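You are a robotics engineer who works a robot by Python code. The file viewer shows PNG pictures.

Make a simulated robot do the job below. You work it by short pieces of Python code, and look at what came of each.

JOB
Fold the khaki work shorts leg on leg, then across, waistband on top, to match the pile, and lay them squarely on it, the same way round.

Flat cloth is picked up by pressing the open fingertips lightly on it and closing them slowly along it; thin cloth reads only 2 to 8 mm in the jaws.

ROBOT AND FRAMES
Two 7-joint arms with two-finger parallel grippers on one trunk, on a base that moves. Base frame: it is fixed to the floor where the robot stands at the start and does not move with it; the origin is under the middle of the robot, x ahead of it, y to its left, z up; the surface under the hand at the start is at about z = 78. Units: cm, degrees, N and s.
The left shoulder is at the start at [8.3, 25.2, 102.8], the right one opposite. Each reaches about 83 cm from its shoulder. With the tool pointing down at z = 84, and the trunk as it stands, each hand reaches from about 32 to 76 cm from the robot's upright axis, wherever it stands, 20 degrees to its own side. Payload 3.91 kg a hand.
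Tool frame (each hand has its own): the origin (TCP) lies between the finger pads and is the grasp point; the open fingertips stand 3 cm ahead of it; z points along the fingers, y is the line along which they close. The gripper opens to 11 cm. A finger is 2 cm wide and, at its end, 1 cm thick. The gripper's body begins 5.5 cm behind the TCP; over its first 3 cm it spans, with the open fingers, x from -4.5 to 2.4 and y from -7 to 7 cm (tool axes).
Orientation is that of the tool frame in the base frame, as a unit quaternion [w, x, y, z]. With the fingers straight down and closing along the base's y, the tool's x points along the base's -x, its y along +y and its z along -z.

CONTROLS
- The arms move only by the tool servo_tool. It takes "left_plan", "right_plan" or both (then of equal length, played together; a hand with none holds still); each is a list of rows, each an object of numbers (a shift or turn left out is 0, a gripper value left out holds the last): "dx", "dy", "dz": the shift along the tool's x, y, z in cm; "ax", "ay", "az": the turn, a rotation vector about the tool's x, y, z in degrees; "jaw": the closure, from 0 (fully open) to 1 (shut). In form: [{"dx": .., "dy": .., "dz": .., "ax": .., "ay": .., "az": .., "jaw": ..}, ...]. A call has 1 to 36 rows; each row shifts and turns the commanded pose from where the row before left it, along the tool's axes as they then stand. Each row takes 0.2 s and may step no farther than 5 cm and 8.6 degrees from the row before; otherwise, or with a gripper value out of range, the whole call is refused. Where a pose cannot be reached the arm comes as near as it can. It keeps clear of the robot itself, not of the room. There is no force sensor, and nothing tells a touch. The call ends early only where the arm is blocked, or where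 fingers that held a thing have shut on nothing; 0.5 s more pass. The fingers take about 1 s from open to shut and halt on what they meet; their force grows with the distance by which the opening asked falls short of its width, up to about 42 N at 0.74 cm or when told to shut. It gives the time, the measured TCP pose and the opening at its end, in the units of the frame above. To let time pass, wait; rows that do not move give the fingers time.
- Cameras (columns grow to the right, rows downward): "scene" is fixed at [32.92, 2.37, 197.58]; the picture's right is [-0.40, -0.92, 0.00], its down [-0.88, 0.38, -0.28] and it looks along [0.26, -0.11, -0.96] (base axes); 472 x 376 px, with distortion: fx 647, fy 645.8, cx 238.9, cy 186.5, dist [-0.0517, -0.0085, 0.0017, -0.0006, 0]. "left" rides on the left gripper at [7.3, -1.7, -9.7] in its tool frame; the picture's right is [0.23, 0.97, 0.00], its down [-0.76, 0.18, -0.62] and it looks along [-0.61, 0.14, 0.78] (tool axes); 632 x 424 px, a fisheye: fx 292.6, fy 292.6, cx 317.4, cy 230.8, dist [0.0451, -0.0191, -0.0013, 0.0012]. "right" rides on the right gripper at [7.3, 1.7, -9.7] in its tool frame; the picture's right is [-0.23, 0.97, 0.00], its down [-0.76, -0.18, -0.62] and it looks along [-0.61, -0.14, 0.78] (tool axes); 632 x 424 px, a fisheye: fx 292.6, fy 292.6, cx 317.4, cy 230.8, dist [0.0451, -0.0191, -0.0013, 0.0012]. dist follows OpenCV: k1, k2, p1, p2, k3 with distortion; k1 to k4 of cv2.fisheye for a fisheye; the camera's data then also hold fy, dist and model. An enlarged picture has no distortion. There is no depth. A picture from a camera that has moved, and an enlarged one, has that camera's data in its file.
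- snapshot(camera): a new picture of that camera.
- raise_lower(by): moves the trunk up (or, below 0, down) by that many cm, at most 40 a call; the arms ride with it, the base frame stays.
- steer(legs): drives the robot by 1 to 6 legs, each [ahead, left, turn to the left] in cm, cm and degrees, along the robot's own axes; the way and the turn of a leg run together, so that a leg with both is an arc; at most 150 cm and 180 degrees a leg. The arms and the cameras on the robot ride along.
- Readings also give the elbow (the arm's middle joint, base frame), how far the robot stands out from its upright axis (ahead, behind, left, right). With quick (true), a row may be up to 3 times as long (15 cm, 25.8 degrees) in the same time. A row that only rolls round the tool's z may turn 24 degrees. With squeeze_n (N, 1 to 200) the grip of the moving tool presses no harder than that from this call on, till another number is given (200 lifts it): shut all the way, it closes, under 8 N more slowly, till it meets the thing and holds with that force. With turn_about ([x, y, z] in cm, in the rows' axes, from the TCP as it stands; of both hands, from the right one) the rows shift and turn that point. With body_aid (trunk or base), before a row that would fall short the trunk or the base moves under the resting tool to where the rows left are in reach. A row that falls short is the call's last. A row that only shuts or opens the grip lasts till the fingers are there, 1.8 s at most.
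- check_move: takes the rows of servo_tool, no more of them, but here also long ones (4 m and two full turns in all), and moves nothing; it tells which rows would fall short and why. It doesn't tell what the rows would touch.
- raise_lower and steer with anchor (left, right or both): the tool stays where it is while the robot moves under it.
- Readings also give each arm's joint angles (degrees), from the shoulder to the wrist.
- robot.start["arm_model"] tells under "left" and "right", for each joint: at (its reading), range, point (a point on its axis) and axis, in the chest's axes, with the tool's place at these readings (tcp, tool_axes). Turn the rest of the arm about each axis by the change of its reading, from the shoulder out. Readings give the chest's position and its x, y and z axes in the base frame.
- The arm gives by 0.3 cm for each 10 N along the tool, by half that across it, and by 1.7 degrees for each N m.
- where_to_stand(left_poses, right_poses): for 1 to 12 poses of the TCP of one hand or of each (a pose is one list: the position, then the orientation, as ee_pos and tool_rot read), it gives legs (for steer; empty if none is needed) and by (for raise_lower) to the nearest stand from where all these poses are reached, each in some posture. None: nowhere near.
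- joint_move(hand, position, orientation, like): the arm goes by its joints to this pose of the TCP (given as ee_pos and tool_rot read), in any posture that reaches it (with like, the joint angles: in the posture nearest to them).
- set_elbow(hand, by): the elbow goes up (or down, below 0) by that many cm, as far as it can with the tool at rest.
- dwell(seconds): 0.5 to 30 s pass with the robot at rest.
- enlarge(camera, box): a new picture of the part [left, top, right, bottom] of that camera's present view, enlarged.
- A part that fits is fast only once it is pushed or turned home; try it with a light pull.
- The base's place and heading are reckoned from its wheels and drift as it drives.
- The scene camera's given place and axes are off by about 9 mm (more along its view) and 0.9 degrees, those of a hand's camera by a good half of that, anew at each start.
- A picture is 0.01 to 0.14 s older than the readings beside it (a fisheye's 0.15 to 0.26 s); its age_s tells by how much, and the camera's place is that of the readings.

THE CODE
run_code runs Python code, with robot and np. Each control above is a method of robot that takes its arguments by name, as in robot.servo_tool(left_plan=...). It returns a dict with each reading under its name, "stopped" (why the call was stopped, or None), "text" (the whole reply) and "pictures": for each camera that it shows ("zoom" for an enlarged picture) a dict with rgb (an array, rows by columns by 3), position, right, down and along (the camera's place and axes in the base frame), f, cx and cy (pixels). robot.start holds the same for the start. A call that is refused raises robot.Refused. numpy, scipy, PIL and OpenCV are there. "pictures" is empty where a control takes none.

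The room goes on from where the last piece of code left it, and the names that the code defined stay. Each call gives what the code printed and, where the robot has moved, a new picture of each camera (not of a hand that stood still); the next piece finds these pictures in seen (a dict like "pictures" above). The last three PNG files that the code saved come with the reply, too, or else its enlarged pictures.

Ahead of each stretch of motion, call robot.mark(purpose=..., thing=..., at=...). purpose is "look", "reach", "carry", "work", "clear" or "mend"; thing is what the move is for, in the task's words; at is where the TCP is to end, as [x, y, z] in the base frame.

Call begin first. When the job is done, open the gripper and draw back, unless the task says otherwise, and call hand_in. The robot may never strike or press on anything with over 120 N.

Request:
begin()

```text
The code runs in /workdir/runs/start0.
time: 0.0
left_ee_pos: [42.66, 6.93, 109.3]
left_tool_rot: [0.001, -0.002, 1.0, 0.001]
left_grip_width: 11.0
left_joint angles: [155.0, 23.1, -82.7, 98.1, -58.5, 104.0, -99.1]
left_elbow: [35.39, 35.48, 119.4]
right_ee_pos: [31.09, -18.95, 104.97]
right_tool_rot: [-0.003, -0.003, 1.0, -0.001]
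right_grip_width: 11.0
right_joint angles: [155.4, 49.3, -77.2, 131.4, -49.3, 102.0, -91.3]
right_elbow: [28.39, -48.49, 115.8]
trunk travel left (down, up): [-28.8, 22.6]
robot x, y, heading: [0.29, 0.36, 0.1]
stands out: [47.0, 32.0, 42.0, 56.0]
chest position: [6.6, -0.01, 103.91]
chest axes: [[0.8269, 0.0, -0.5623], [0.0, 1.0, 0.0], [0.5623, 0.0, 0.8269]]
at 0 s; pictures: scene, right, left
```

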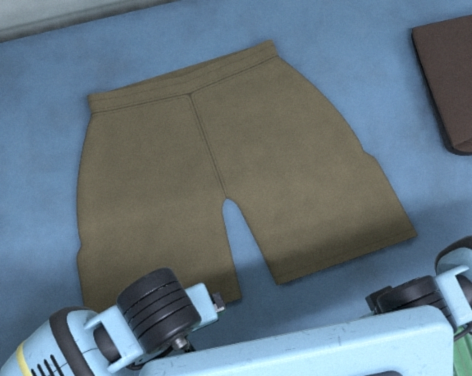

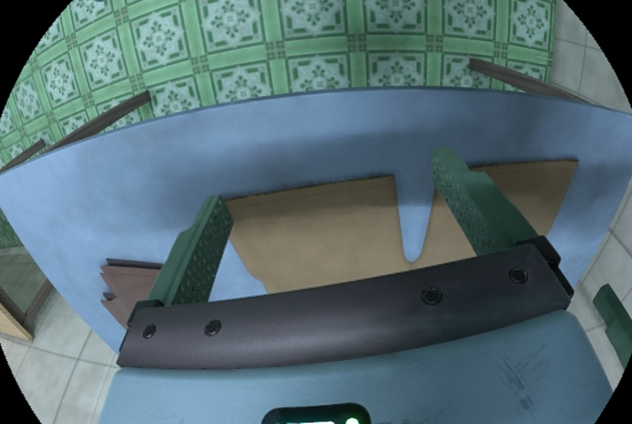

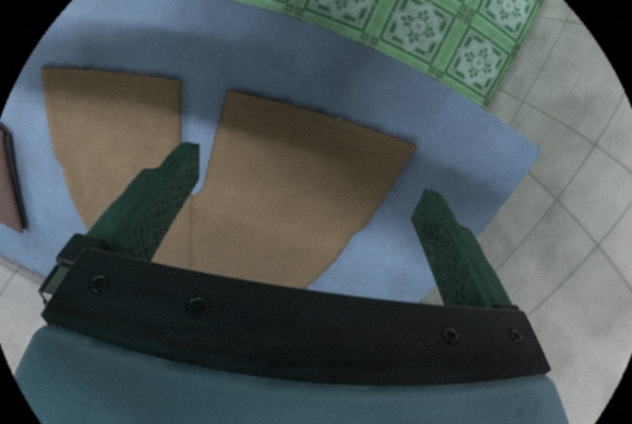

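```python
import numpy as np, cv2
from PIL import Image
S=robot.start
print(S.keys())
for k,v in S['pictures'].items():
    print(k,{a:(b if a!='rgb' else b.shape) for a,b in v.items()})
print(S['arm_model'])
print(S['text'])
def up(img,name,s=3):
    Image.fromarray(cv2.resize(np.asarray(img).astype(np.uint8),None,fx=s,fy=s,interpolation=cv2.INTER_CUBIC)).save(name)
up(S['pictures']['scene']['rgb'],'a.png',3)
up(S['pictures']['right']['rgb'],'b.png',2)
up(S['pictures']['left']['rgb'],'c.png',2)
```

```text
dict_keys(['stopped', 'text', 'time', 'left_ee_pos', 'left_tool_rot', 'left_grip_width', 'left_joint angles', 'left_elbow', 'right_ee_pos', 'right_tool_rot', 'right_grip_width', 'right_joint angles', 'right_elbow', 'trunk travel left (down, up)', 'robot x, y, heading', 'stands out', 'chest position', 'chest axes', 'pictures', 'arm_model'])
scene {'position': array([ 32.92,   2.37, 197.58]), 'right': array([-0.3963, -0.9181,  0.    ]), 'down': array([-0.8816,  0.3806, -0.2791]), 'along': array([ 0.2563, -0.1106, -0.9603]), 'f': 647.0, 'cx': 238.9, 'cy': 186.5, 'fy': 645.8, 'dist': array([-0.0517, -0.0085,  0.0017, -0.0006,  0.    ]), 'model': 'radial', 'age_s': 0.016, 'rgb': (376, 472, 3)}
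right {'position': array([ 23.83, -17.28, 114.71]), 'right': array([ 0.2226,  0.9749, -0.0026]), 'down': array([ 0.7664, -0.1734,  0.6185]), 'along': array([ 0.6025, -0.1396, -0.7858]), 'f': 292.6, 'cx': 317.4, 'cy': 230.8, 'fy': 292.6, 'dist': array([ 0.0451, -0.0191, -0.0013,  0.0012]), 'model': 'fisheye', 'age_s': 0.23, 'rgb': (424, 632, 3)}
left {'position': array([ 35.41,   5.24, 119.05]), 'right': array([-0.2304,  0.9731,  0.003 ]), 'down': array([0.7591, 0.1779, 0.6262]), 'along': array([ 0.6088,  0.1466, -0.7797]), 'f': 292.6, 'cx': 317.4, 'cy': 230.8, 'fy': 292.6, 'dist': array([ 0.0451, -0.0191, -0.0013,  0.0012]), 'model': 'fisheye', 'age_s': 0.243, 'rgb': (424, 632, 3)}
{'left': {'at': [155.01, 23.13, -82.71, 98.06, -58.5, 103.97, -99.09], 'range': [[-66.0, 170.0], [-23.0, 147.0], [-147.0, 147.0], [2.0, 144.0], [-164.0, 164.0], [-115.0, 115.0], [-172.0, 172.0]], 'point': [[2.0, 18.2, 0.0], [2.0, 25.2, 0.0], [5.88, 29.12, 8.32], [15.08, 35.54, 28.96], [16.2, 26.9, 34.42], [16.08, 6.88, 40.39], [19.19, 6.9, 35.85]], 'axis': [[0.0, -1.0, 0.0], [-0.9064, 0.0, 0.4224], [-0.3885, -0.3929, -0.8335], [0.9201, -0.1168, -0.3738], [0.0054, 0.9582, -0.2859], [0.8147, 0.1616, 0.557], [-0.564, -0.0024, 0.8257]], 'slides': [False, False, False, False, False, False, False], 'tcp': [26.8, 6.93, 24.7], 'tool_axes': [[-0.8257, -0.0036, -0.5641], [-0.0043, 1.0, 0.0], [0.564, 0.0024, -0.8257]]}, 'right': {'at': [155.43, 49.26, -77.21, 131.43, -49.34, 102.01, -91.27], 'range': [[-66.0, 170.0], [-23.0, 147.0], [-147.0, 147.0], [2.0, 144.0], [-164.0, 164.0], [-115.0, 115.0], [-172.0, 172.0]], 'point': [[2.0, -18.2, 0.0], [2.0, -25.2, 0.0], [4.71, -32.77, 5.93], [11.35, -48.51, 22.04], [11.18, -39.33, 26.67], [9.09, -18.89, 30.43], [12.15, -18.9, 25.86]], 'axis': [[0.0, -1.0, 0.0], [0.9095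, 0.0, -0.4158], [0.2713, -0.7577, 0.5935], [-0.9566, -0.1445, 0.2529], [-0.1001, 0.9785, 0.1802], [-0.8308, 0.0174, -0.5563], [0.5563, -0.0026, -0.831]], 'slides': [False, False, False, False, False, False, False], 'tcp': [19.66, -18.94, 14.64], 'tool_axes': [[-0.831, -0.0048, -0.5563], [-0.0026, 1.0, -0.0049], [0.5563, -0.0026, -0.831]]}}
time: 0.0
left_ee_pos: [42.66, 6.93, 109.3]
left_tool_rot: [0.001, -0.002, 1.0, 0.001]
left_grip_width: 11.0
left_joint angles: [155.0, 23.1, -82.7, 98.1, -58.5, 104.0, -99.1]
left_elbow: [35.39, 35.48, 119.4]
right_ee_pos: [31.09, -18.95, 104.97]
right_tool_rot: [-0.003, -0.003, 1.0, -0.001]
right_grip_width: 11.0
right_joint angles: [155.4, 49.3, -77.2, 131.4, -49.3, 102.0, -91.3]
right_elbow: [28.39, -48.49, 115.8]
trunk travel left (down, up): [-28.8, 22.6]
robot x, y, heading: [0.29, 0.36, 0.1]
stands out: [47.0, 32.0, 42.0, 56.0]
chest position: [6.6, -0.01, 103.91]
chest axes: [[0.8269, 0.0, -0.5623], [0.0, 1.0, 0.0], [0.5623, 0.0, 0.8269]]
at 0 s; pictures: a.png, b.png, c.png
```

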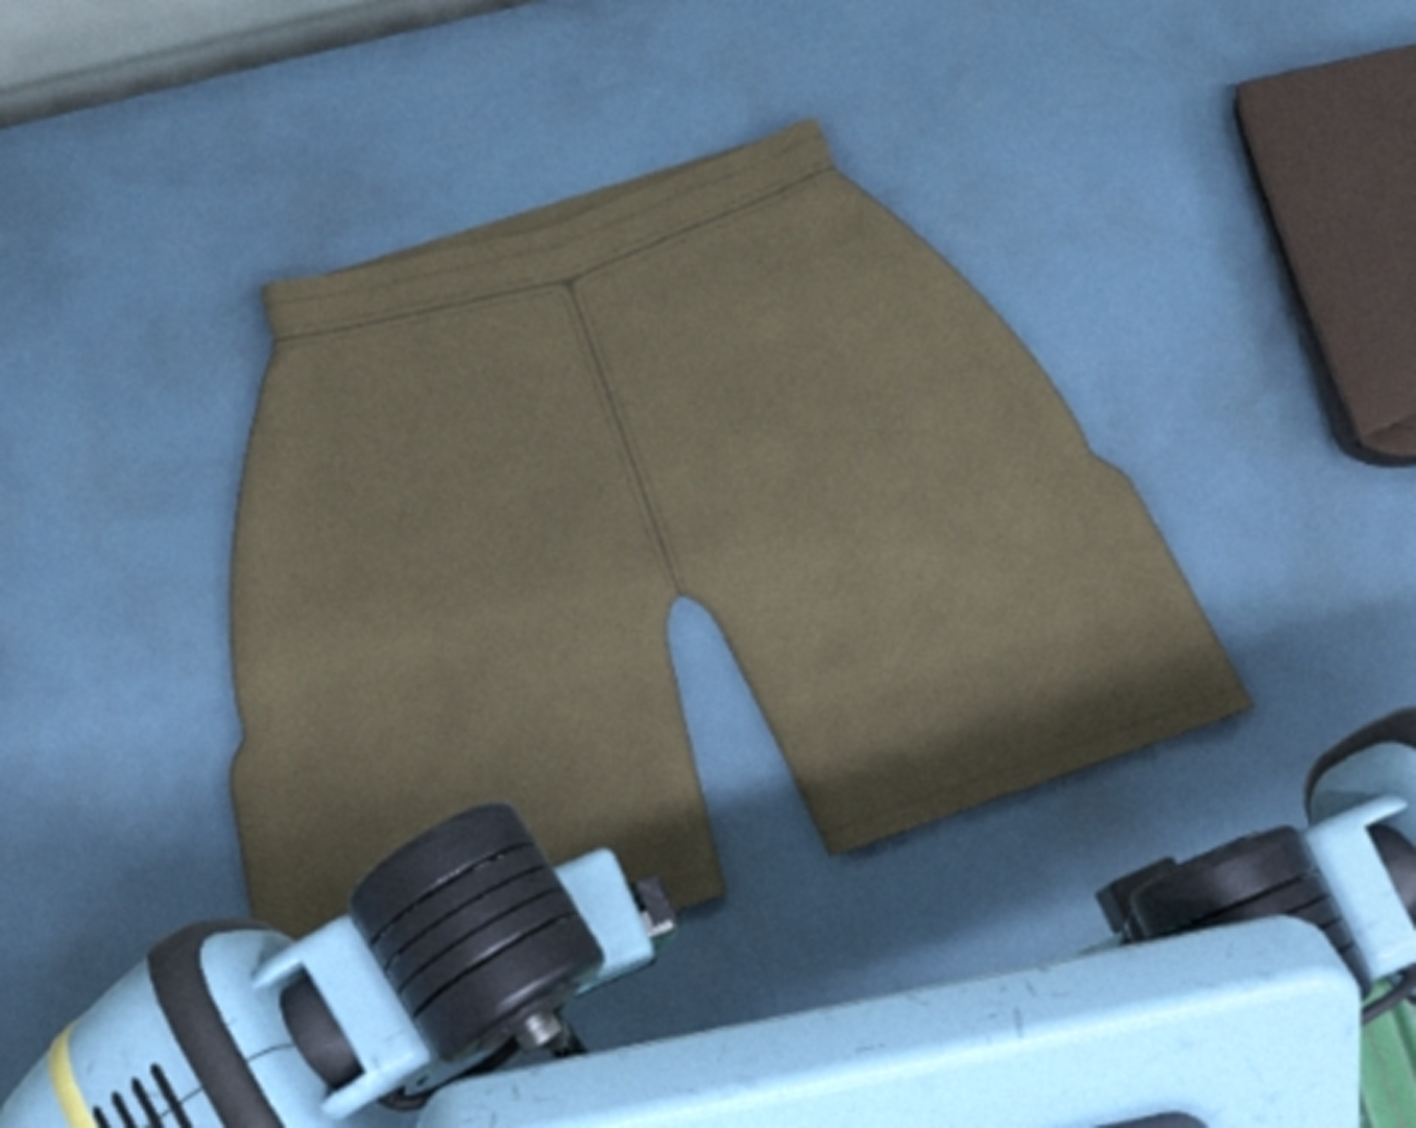

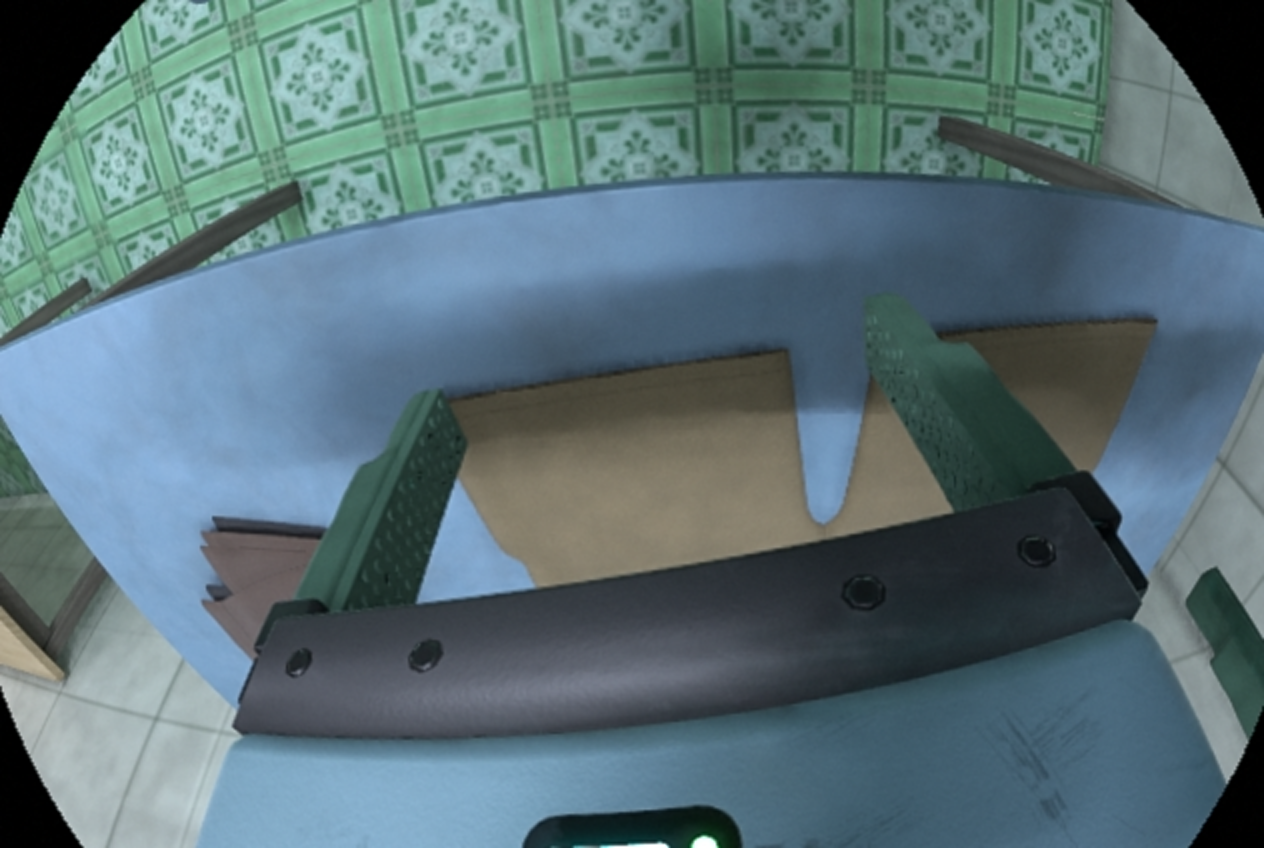

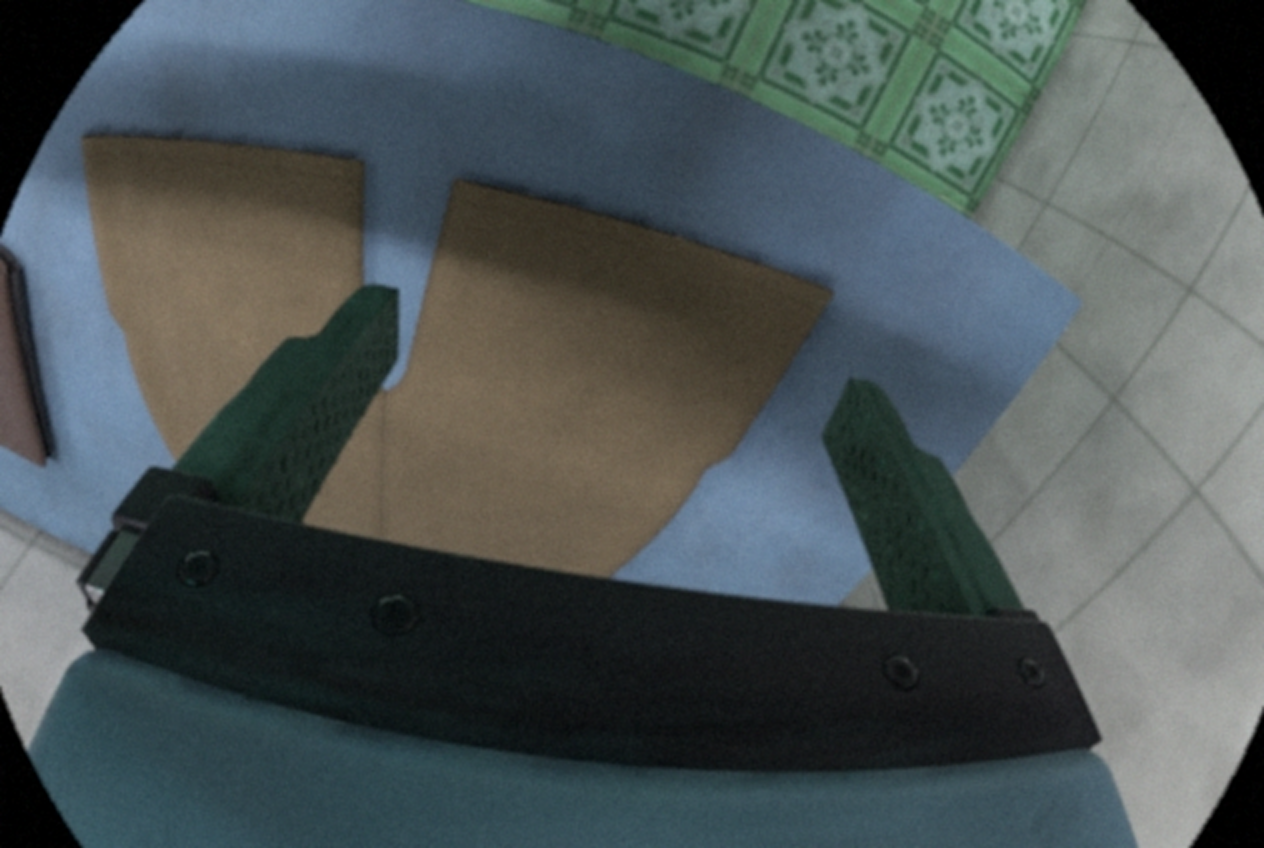

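```python
from scipy.spatial.transform import Rotation as Rot
def proj(c,P):
    P=np.asarray(P,float); sh=P.shape[:-1]; d=P.reshape(-1,3)-c['position']
    X=d@c['right'];Y=d@c['down'];Z=d@c['along']
    m=c.get('model'); f=c['f']; fy=c.get('fy',f)
    if m=='fisheye':
        r=np.hypot(X,Y); th=np.arctan2(r,Z); k=c['dist']
        td=th*(1+k[0]*th**2+k[1]*th**4+k[2]*th**6+k[3]*th**8)
        u=f*td*X/np.maximum(r,1e-9)+c['cx']; v=fy*td*Y/np.maximum(r,1e-9)+c['cy']
        u[th>1.45]=-1e4
    else:
        x=X/Z;y=Y/Z
        if m=='radial':
            k1,k2,p1,p2,k3=c['dist']; r2=x*x+y*y; g=1+k1*r2+k2*r2**2+k3*r2**3
            x,y=x*g+2*p1*x*y+p2*(r2+2*x*x), y*g+p1*(r2+2*y*y)+2*p2*x*y
        u=f*x+c['cx'];v=fy*y+c['cy']; u[Z<0]=-1e4
    return np.stack([u,v],-1).reshape(*sh,2)
def ray(c,uv):
    uv=np.asarray(uv,float).reshape(-1,1,2); f=c['f']; fy=c.get('fy',f)
    K=np.array([[f,0,c['cx']],[0,fy,c['cy']],[0,0,1.]]); m=c.get('model')
    if m=='fisheye': n=cv2.fisheye.undistortPoints(uv,K,np.array(c['dist'],float))
    elif m=='radial': n=cv2.undistortPoints(uv,K,np.array(c['dist'],float))
    else: n=(uv-[c['cx'],c['cy']])/[f,fy]
    n=n.reshape(-1,2)
    d=n[:,:1]*c['right']+n[:,1:]*c['down']+c['along']
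    return d/np.linalg.norm(d,axis=1,keepdims=True)
def hit(c,uv,z=78):
    d=ray(c,uv); t=(z-c['position'][2])/d[:,2]
    return c['position']+d*t[:,None]
def tri(obs):
    A=np.zeros((3,3));b=np.zeros(3)
    for c,uv in obs:
        d=ray(c,uv)[0]; M=np.eye(3)-np.outer(d,d);A+=M;b+=M@c['position']
    p=np.linalg.solve(A,b)
    return p,[np.linalg.norm(np.cross(p-c['position'],ray(c,uv)[0])) for c,uv in obs]
def ortho(c,name=None,z=78,xr=(20,110),yr=(-80,50),s=10,grid=10,gain=1.0):
    xs=xr[1]-np.arange(int((xr[1]-xr[0])*s))/s; ys=yr[1]-np.arange(int((yr[1]-yr[0])*s))/s
    X,Y=np.meshgrid(xs,ys,indexing='ij'); uv=proj(c,np.stack([X,Y,np.full_like(X,z)],-1)).astype(np.float32)
    im=cv2.remap(np.asarray(c['rgb']).astype(np.uint8),uv[...,0],uv[...,1],cv2.INTER_CUBIC)
    im=np.clip(im.astype(float)*gain,0,255).astype(np.uint8)
    if grid:
        ov=im.copy()
        for x in np.arange(np.ceil(xr[0]/grid)*grid,xr[1]+.01,grid):
            r=int(round((xr[1]-x)*s)); cv2.line(ov,(0,r),(im.shape[1],r),(255,255,255),1)
        for y in np.arange(np.ceil(yr[0]/grid)*grid,yr[1]+.01,grid):
            q=int(round((yr[1]-y)*s)); cv2.line(ov,(q,0),(q,im.shape[0]),(255,255,255),1)
        im=cv2.addWeighted(im,.72,ov,.28,0)
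        for x in np.arange(np.ceil(xr[0]/grid)*grid,xr[1]+.01,grid):
            r=int(round((xr[1]-x)*s)); cv2.putText(im,'%g'%x,(2,r-2),0,.45,(255,255,0),1)
        for y in np.arange(np.ceil(yr[0]/grid)*grid,yr[1]+.01,grid):
            q=int(round((yr[1]-y)*s)); cv2.putText(im,'%g'%y,(q+2,14),0,.45,(255,255,0),1)
    if name: Image.fromarray(im).save(name)
    return im
P0=S['pictures']
ortho(P0['scene'],'a.png');ortho(P0['right'],'b.png');ortho(P0['left'],'c.png',gain=1.3)
sc=P0['scene']
pts={'WL':(263,285),'WR':(816,120),'crotch':(682,595),'RinH':(832,853),'RoutH':(1252,706),'LinH':(724,895),'seamtop':(570,283),'Rnotch':(1095,456),'Lnotch':(243,741)}
for k,v in pts.items(): print(k,hit(sc,(np.array(v)+.5)/3-.5).round(1))
rc=P0['right'];lc=P0['left']
h=lambda v,s:(np.array(v)+.5)/s-.5
print(tri([(sc,h((832,853),3)),(rc,h((788,350),2)),(lc,h((362,159),2))]))
print(tri([(sc,h((682,595),3)),(rc,h((823,524),2)),(lc,h((388,391),2))]))
print(tri([(sc,h((1252,706),3)),(lc,h((83,136),2))]))
print(tri([(sc,h((724,895),3)),(lc,h((456,180),2))]))
print(tri([(rc,h((1157,320),2)),(lc,h((833,290),2))]))
```

```text
WL [[94.7  9.  78. ]]
WR [[ 91.3 -30.2  78. ]]
crotch [[63.6 -8.4 78. ]]
RinH [[ 44.8 -10.4  78. ]]
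RoutH [[ 42.7 -38.6  78. ]]
LinH [[45.1 -3.3 78. ]]
seamtop [[ 86.6 -10.   78. ]]
Rnotch [[ 61.6 -36.9  78. ]]
Lnotch [[65.8 20.6 78. ]]
(array([ 44.49763015, -11.00918882,  79.0724279 ]), [np.float64(0.7328070975082446), np.float64(0.5512937630141743), np.float64(0.7575883875988485)])
(array([63.63046007, -8.84826061, 78.10823392]), [np.float64(0.45638496772156684), np.float64(0.7608865596754314), np.float64(0.965601047083024)])
(array([ 42.63189473, -37.38094877,  81.3472985 ]), [np.float64(0.1982589359158894), np.float64(0.19825893591588872)])
(array([44.18093479, -3.10861553, 85.089448  ]), [np.float64(0.23957616527220962), np.float64(0.23957616527221098)])
(array([47.43063577, 24.23406258, 77.36042018]), [np.float64(0.3685344075792354), np.float64(0.36853440757923117)])
at 0 s; pictures: a.png, b.png, c.png
```

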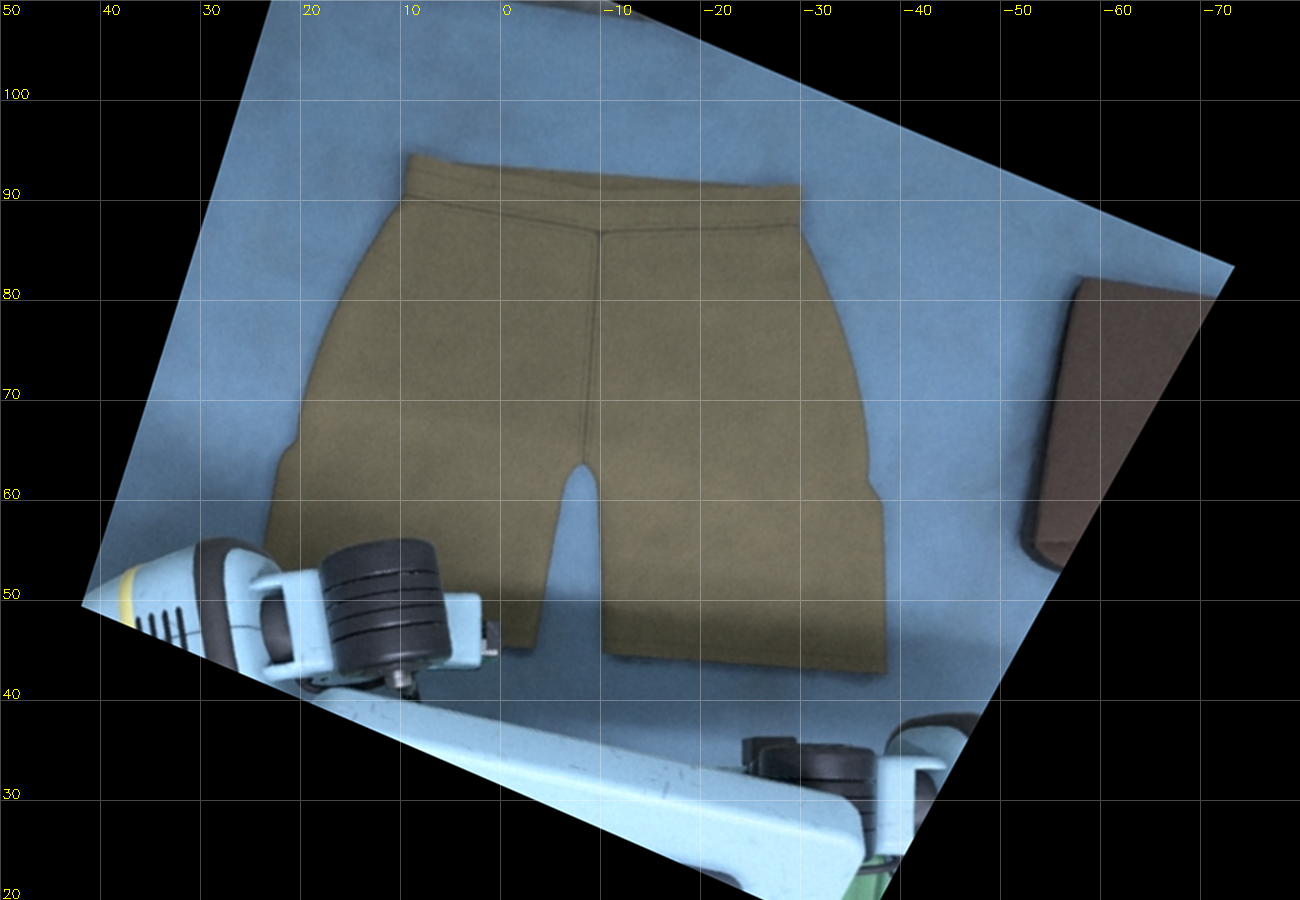

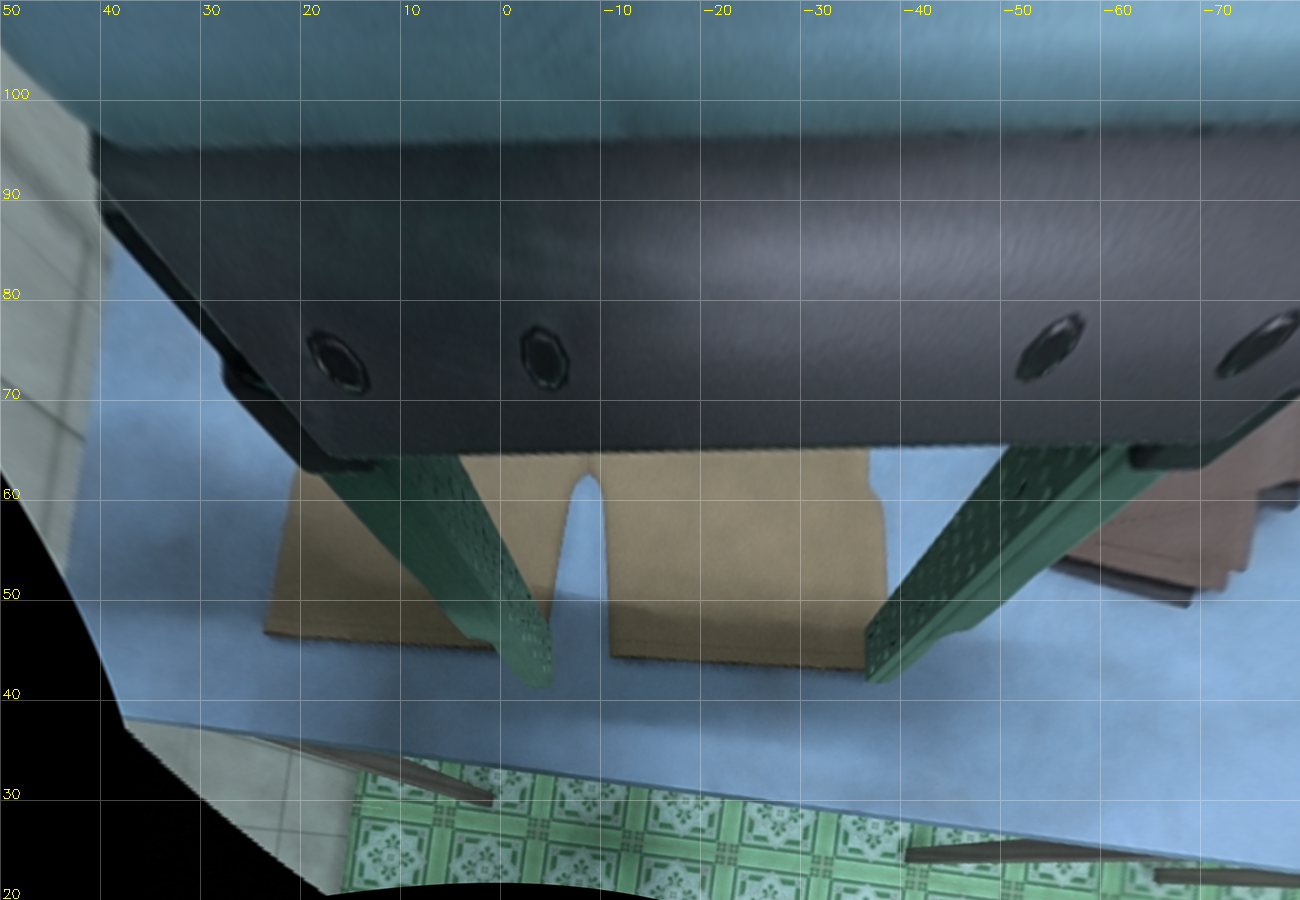

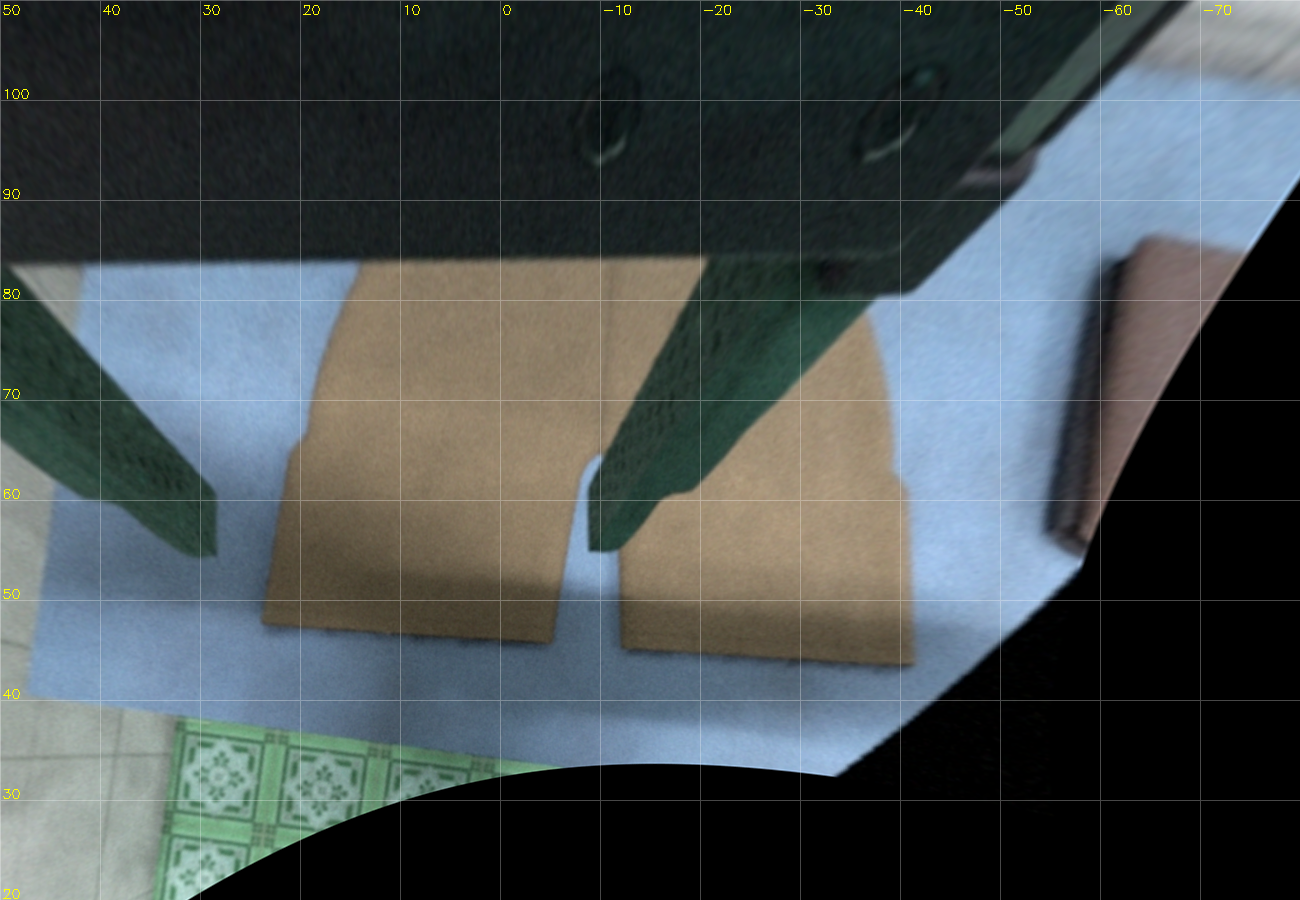

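```python
z1=robot.enlarge(camera='right',box=[80,235,190,345])
z2=robot.enlarge(camera='scene',box=[372,0,472,170])
z3=robot.enlarge(camera='left',box=[0,100,100,260])
for z in (z1,z2,z3): print({a:(b if a!='rgb' else b.shape) for a,b in z['pictures']['zoom'].items()})
```

```text
{'position': array([ 23.83, -17.28, 114.71]), 'right': array([ 0.2226,  0.9749, -0.0026]), 'down': array([ 0.7664, -0.1734,  0.6185]), 'along': array([ 0.6025, -0.1396, -0.7858]), 'f': 1005.4, 'cx': 1095.4, 'cy': 44.7, 'age_s': 0.23, 'rgb': (632, 632, 3)}
{'position': array([ 32.92,   2.37, 197.58]), 'right': array([-0.3963, -0.9181,  0.    ]), 'down': array([-0.8816,  0.3806, -0.2791]), 'along': array([ 0.2563, -0.1106, -0.9603]), 'f': 1407.9, 'cx': -58.1, 'cy': 412.4, 'age_s': 0.016, 'rgb': (376, 472, 3)}
{'position': array([ 35.41,   5.24, 119.05]), 'right': array([-0.2304,  0.9731,  0.003 ]), 'down': array([0.7591, 0.1779, 0.6262]), 'along': array([ 0.6088,  0.1466, -0.7797]), 'f': 273.8, 'cx': 586.9, 'cy': 586.9, 'age_s': 0.243, 'rgb': (632, 632, 3)}
at 0 s; pictures: 002_zoom.png, 003_zoom.png, 004_zoom.png
```

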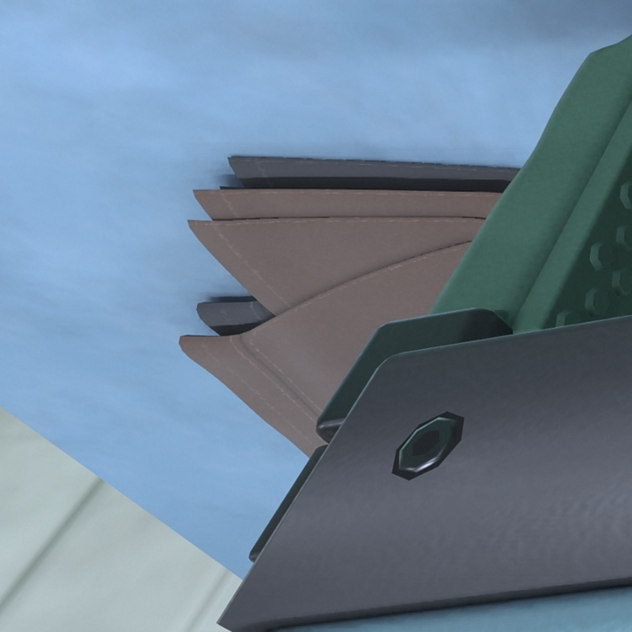

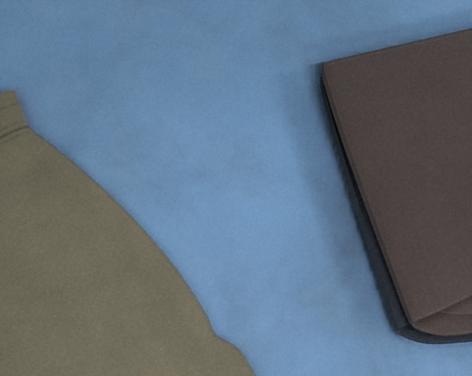

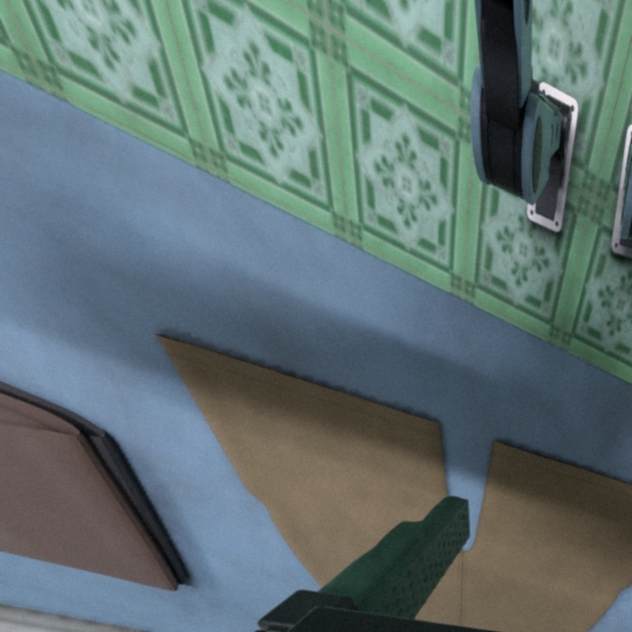

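```python
Z1=z1['pictures']['zoom'];Z2=z2['pictures']['zoom'];Z3=z3['pictures']['zoom']
for box in ([0,110,50,245],[0,150,30,240],[0,100,160,420]):
    try:
        z=robot.enlarge(camera='left',box=box); print({a:(b if a!='rgb' else b.shape) for a,b in z['pictures']['zoom'].items()})
        globals()['ZL%d'%box[2]]=z['pictures']['zoom']
    except Exception as e: print(e)
```

```text
{'position': array([ 35.41,   5.24, 119.05]), 'right': array([-0.2304,  0.9731,  0.003 ]), 'down': array([0.7591, 0.1779, 0.6262]), 'along': array([ 0.6088,  0.1466, -0.7797]), 'f': 284.1, 'cx': 609.2, 'cy': 609.2, 'age_s': 0.243, 'rgb': (632, 632, 3)}
{'position': array([ 35.41,   5.24, 119.05]), 'right': array([-0.2304,  0.9731,  0.003 ]), 'down': array([0.7591, 0.1779, 0.6262]), 'along': array([ 0.6088,  0.1466, -0.7797]), 'f': 1204.9, 'cx': 2292.9, 'cy': 569.9, 'age_s': 0.243, 'rgb': (632, 632, 3)}
{'position': array([ 35.41,   5.24, 119.05]), 'right': array([-0.2304,  0.9731,  0.003 ]), 'down': array([0.7591, 0.1779, 0.6262]), 'along': array([ 0.6088,  0.1466, -0.7797]), 'f': 147.3, 'cx': 315.8, 'cy': 315.8, 'age_s': 0.243, 'rgb': (632, 632, 3)}
at 0 s; pictures: 005_zoom.png, 006_zoom.png, 007_zoom.png
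```

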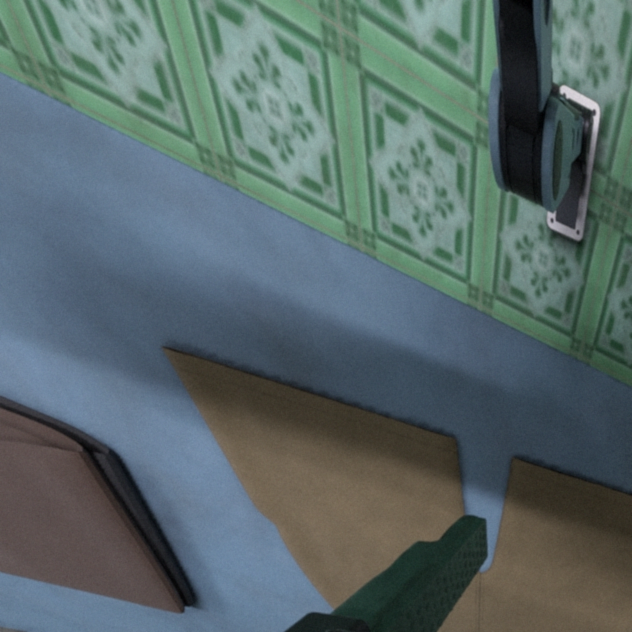

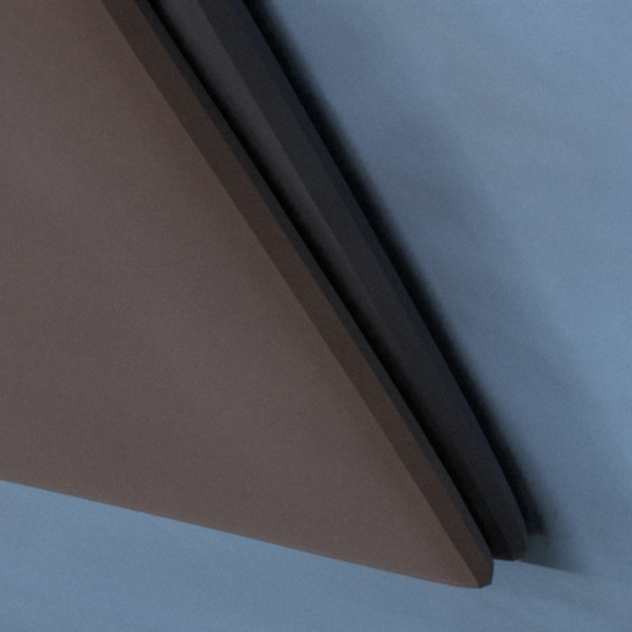

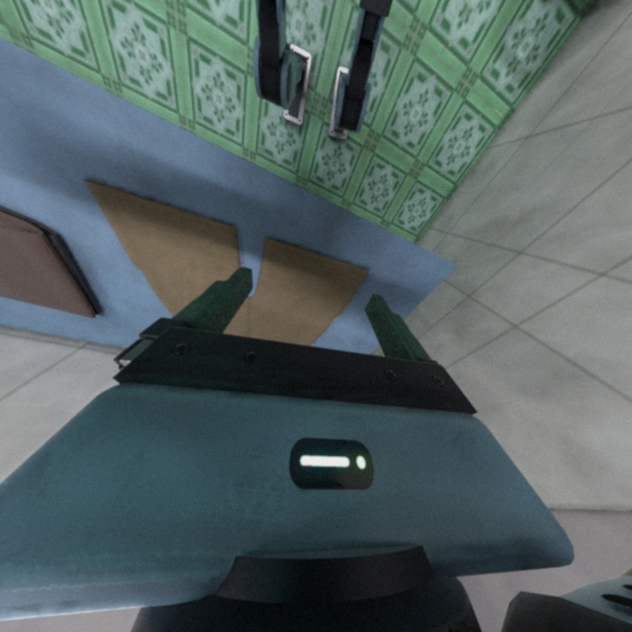

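```python
print('far-left top corner',tri([(Z2,(325,64)),(ZL30,(478,587))]))
print('near-left top crease pt',tri([(Z2,(411,324)),(ZL50,(80,449))]))
ims=[ortho(c,None,z=81,xr=(40,90),yr=(-95,-45),s=12,grid=5,gain=1.4) for c in (Z1,Z2,ZL50)]
Image.fromarray(np.hstack(ims)).save('a.png')
for n,uv,z in [('waist corner',(180,339),81),('hem top',(188,222),80.5),('hem low',(193,191),80),('dark hem',(228,157),79),('dark waist',(197,305),79.5)]:
    print(n,hit(Z1,uv,z).round(1))
```

```text
far-left top corner (array([ 80.15906335, -55.96629334,  83.05130686]), [np.float64(0.1504152443901098), np.float64(0.15041524439008933)])
near-left top crease pt (array([ 54.87984924, -51.32186099,  82.60515429]), [np.float64(0.05802737250109359), np.float64(0.05802737250109783)])
waist corner [[ 58.8 -77.6  81. ]]
hem top [[ 51.1 -70.5  80.5]]
hem low [[ 49.6 -69.3  80. ]]
dark hem [[ 48.6 -67.3  79. ]]
dark waist [[ 57.8 -76.9  79.5]]
at 0 s; pictures: a.png
```

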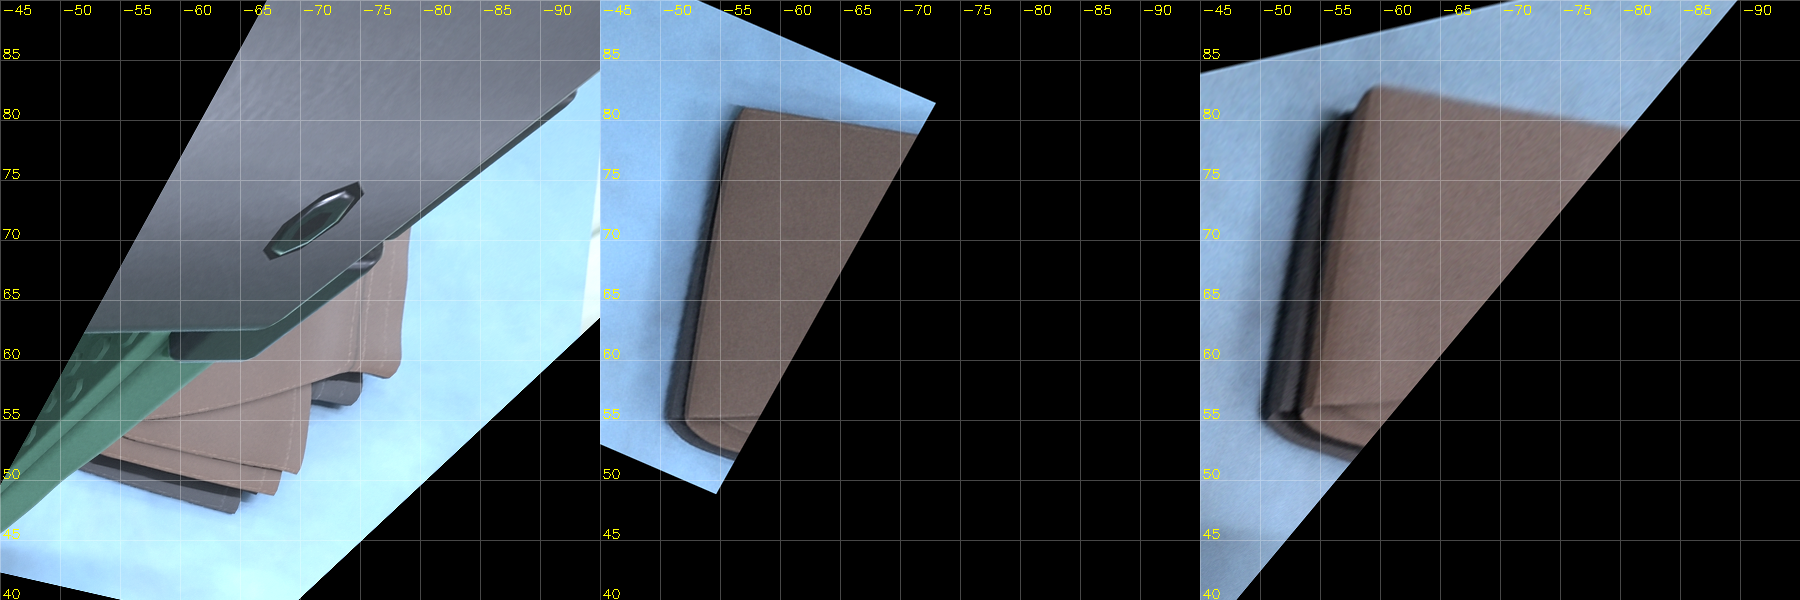

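```python
zr=robot.enlarge(camera='right',box=[100,0,540,420])['pictures']['zoom'];print({a:(b if a!='rgb' else b.shape) for a,b in zr.items()})
zr2=robot.enlarge(camera='right',box=[0,0,632,424])['pictures']['zoom'];print({a:(b if a!='rgb' else b.shape) for a,b in zr2.items()})
zl=robot.enlarge(camera='left',box=[100,0,400,100])['pictures']['zoom'];print({a:(b if a!='rgb' else b.shape) for a,b in zl.items()})
print([m for m in dir(robot) if not m.startswith('_')])
```

```text
{'position': array([ 23.83, -17.28, 114.71]), 'right': array([ 0.2226,  0.9749, -0.0026]), 'down': array([ 0.7664, -0.1734,  0.6185]), 'along': array([ 0.6025, -0.1396, -0.7858]), 'f': 255.8, 'cx': 309.5, 'cy': 361.1, 'age_s': 0.23, 'rgb': (632, 632, 3)}
{'position': array([ 23.83, -17.28, 114.71]), 'right': array([ 0.2226,  0.9749, -0.0026]), 'down': array([ 0.7664, -0.1734,  0.6185]), 'along': array([ 0.6025, -0.1396, -0.7858]), 'f': 147.3, 'cx': 315.8, 'cy': 315.8, 'age_s': 0.23, 'rgb': (632, 632, 3)}
{'position': array([ 35.41,   5.24, 119.05]), 'right': array([-0.2304,  0.9731,  0.003 ]), 'down': array([0.7591, 0.1779, 0.6262]), 'along': array([ 0.6088,  0.1466, -0.7797]), 'f': 402.1, 'cx': 486.7, 'cy': 671.3, 'age_s': 0.243, 'rgb': (632, 632, 3)}
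['Refused', 'start']
at 0 s; pictures: 008_zoom.png, 009_zoom.png, 010_zoom.png
```

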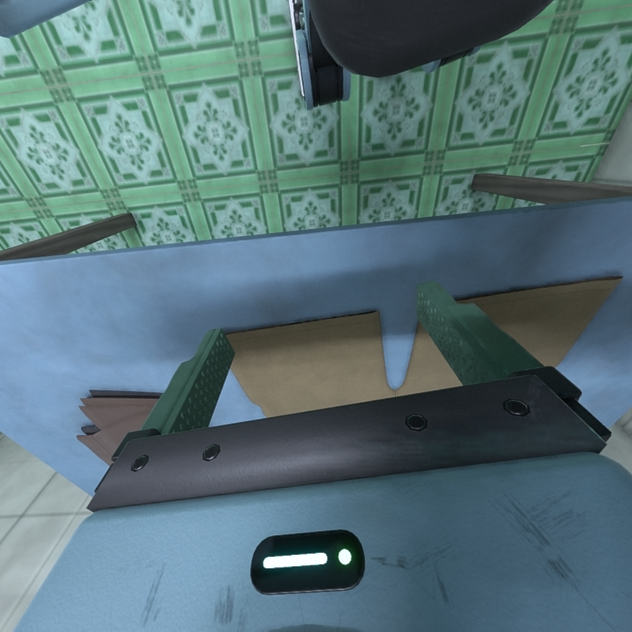

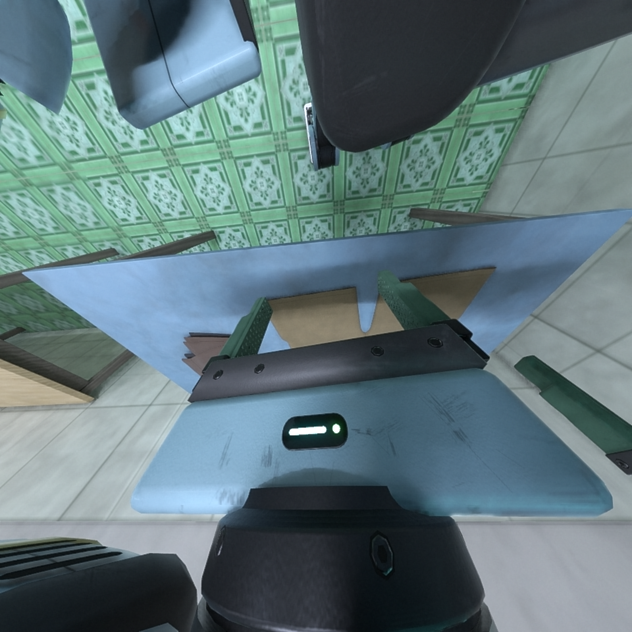

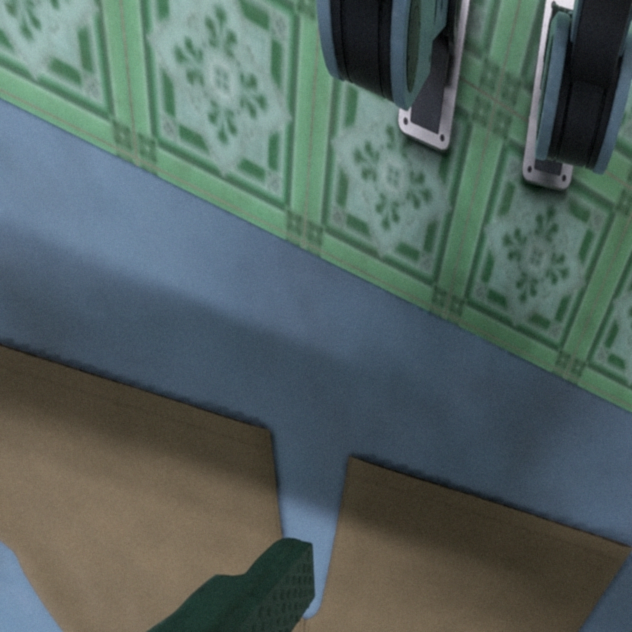

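```python
from scipy.optimize import least_squares
AM=S['arm_model']
def q2R(q): return Rot.from_quat([q[1],q[2],q[3],q[0]]).as_matrix()
def R2q(R):
    q=Rot.from_matrix(R).as_quat(); return [float(q[3]),float(q[0]),float(q[1]),float(q[2])]
def Rz(d): return Rot.from_euler('z',d,degrees=True).as_matrix()
def Rax(a,d): a=np.asarray(a,float); return Rot.from_rotvec(a/np.linalg.norm(a)*np.radians(d)).as_matrix()
def rod(a,t):
    K=np.array([[0,-a[2],a[1]],[a[2],0,-a[0]],[-a[1],a[0],0]]); return np.eye(3)+np.sin(t)*K+(1-np.cos(t))*K@K
def fk(hand,q):
    m=AM[hand]; R=np.eye(3);p=np.zeros(3); pts=[]
    for i in range(7):
        a=np.array(m['axis'][i]);a=a/np.linalg.norm(a);c=np.array(m['point'][i]);pts.append(R@c+p)
        Ri=rod(a,np.radians(q[i]-m['at'][i])); p=R@(c-Ri@c)+p; R=R@Ri
    return R@np.array(m['tcp'])+p, R@np.array(m['tool_axes']).T, np.array(pts)
CH_p=np.array(S['chest position']);CH_R=np.array(S['chest axes']).T
for hnd in('left','right'):
    p,R,pts=fk(hnd,S[hnd+'_joint angles']); print(CH_p+CH_R@p,R2q(CH_R@R),(CH_p+pts@CH_R.T).round(1))
def chest(st):  # st=(x,y,heading)
    R=Rz(st[2]); return np.array([st[0],st[1],0])+R@(CH_p-np.array([0.29,0.36,0])), R@CH_R
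def ik(hand,P,R,st,q0,reg=0.01):
    cp,cR=chest(st); Pl=cR.T@(np.array(P)-cp); Rl=cR.T@R
    lo,hi=np.array(AM[hand]['range']).T; lo=lo+3;hi=hi-3; q0=np.clip(q0,lo+.01,hi-.01)
    def f(q):
        p,r,_=fk(hand,q); return np.r_[p-Pl,Rot.from_matrix(r@Rl.T).as_rotvec()*25,reg*(q-q0)*0.3]
    o=least_squares(f,q0,bounds=(lo,hi),max_nfev=60); e=f(o.x)
    pts=fk(hand,o.x)[2]
    return o.x,np.linalg.norm(e[:3]),np.degrees(np.linalg.norm(e[3:6])/25),cp+pts@cR.T
RD=np.diag([-1.,1,-1])
O=np.array([63.6,-8.6,0]);ANG=-4.4
A=Rz(ANG)[:,0];L=Rz(ANG)[:,1]
def st2(s,t,z): return O+A*s+L*t+np.array([0,0,z])
def tool(yaw,pitch=0,roll=0):
    # pitch>0: fingers lean along +A ; roll>0: fingers lean toward +L
    return Rz(ANG)@Rax([1,0,0],roll)@Rax([0,1,0],-pitch)@Rz(yaw)@RD
for far,near in (('left','right'),('right','left')):
    fp=[list(st2(26,16,81.5))+R2q(tool(0,20)),list(st2(26,-16,83))+R2q(tool(0,20,30))]
    npz=[list(st2(-15,28,81.5))+R2q(tool(0,0)),list(st2(-15,-28,83))+R2q(tool(0,0,30))]
    for sel in ([0],[1],[0,1]):
        kw={far+'_poses':[[float(v) for v in fp[i]] for i in sel],near+'_poses':[[float(v) for v in npz[i]] for i in sel]}
        try: print(far,sel,robot.where_to_stand(**kw)['text'][:300])
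        except Exception as e: print(e)
```

```text
[ 42.62341155   6.9103781  109.24839229] [0.0010080367139347177, -0.0011472389945034911, 0.9999973550150293, 0.0017197870851178101] [[  8.3  18.2 102.8]
 [  8.3  25.2 102.8]
 [ 16.1  29.1 107.5]
 [ 35.4  35.5 119.4]
 [ 39.3  26.9 123.3]
 [ 42.6   6.8 128.3]
 [ 42.6   6.9 122.7]]
[ 31.09098522 -18.95714332 104.964869  ] [-0.004206466736461865, -0.002297050386531047, 0.9999881942425064, -0.0008003578749313272] [[  8.3 -18.2 102.8]
 [  8.3 -25.2 102.8]
 [ 13.8 -32.8 106.2]
 [ 28.4 -48.5 115.7]
 [ 30.8 -39.4 119.7]
 [ 31.3 -18.9 124. ]
 [ 31.2 -18.9 118.5]]
left [0] legs: [[30.0, 7.5, 0.0]]
by: 10.0
left [1] legs: [[15.0, -30.0, 0.0], [0.0, 0.0, -30.0]]
by: 0.0
left [0, 1] legs: None
by: None
right [0] legs: [[22.5, 7.5, 0.0], [0.0, 0.0, 15.0]]
by: 0.0
right [1] legs: [[22.5, -30.0, 0.0]]
by: 10.0
right [0, 1] legs: None
by: None
at 0 s; pictures: scene
```

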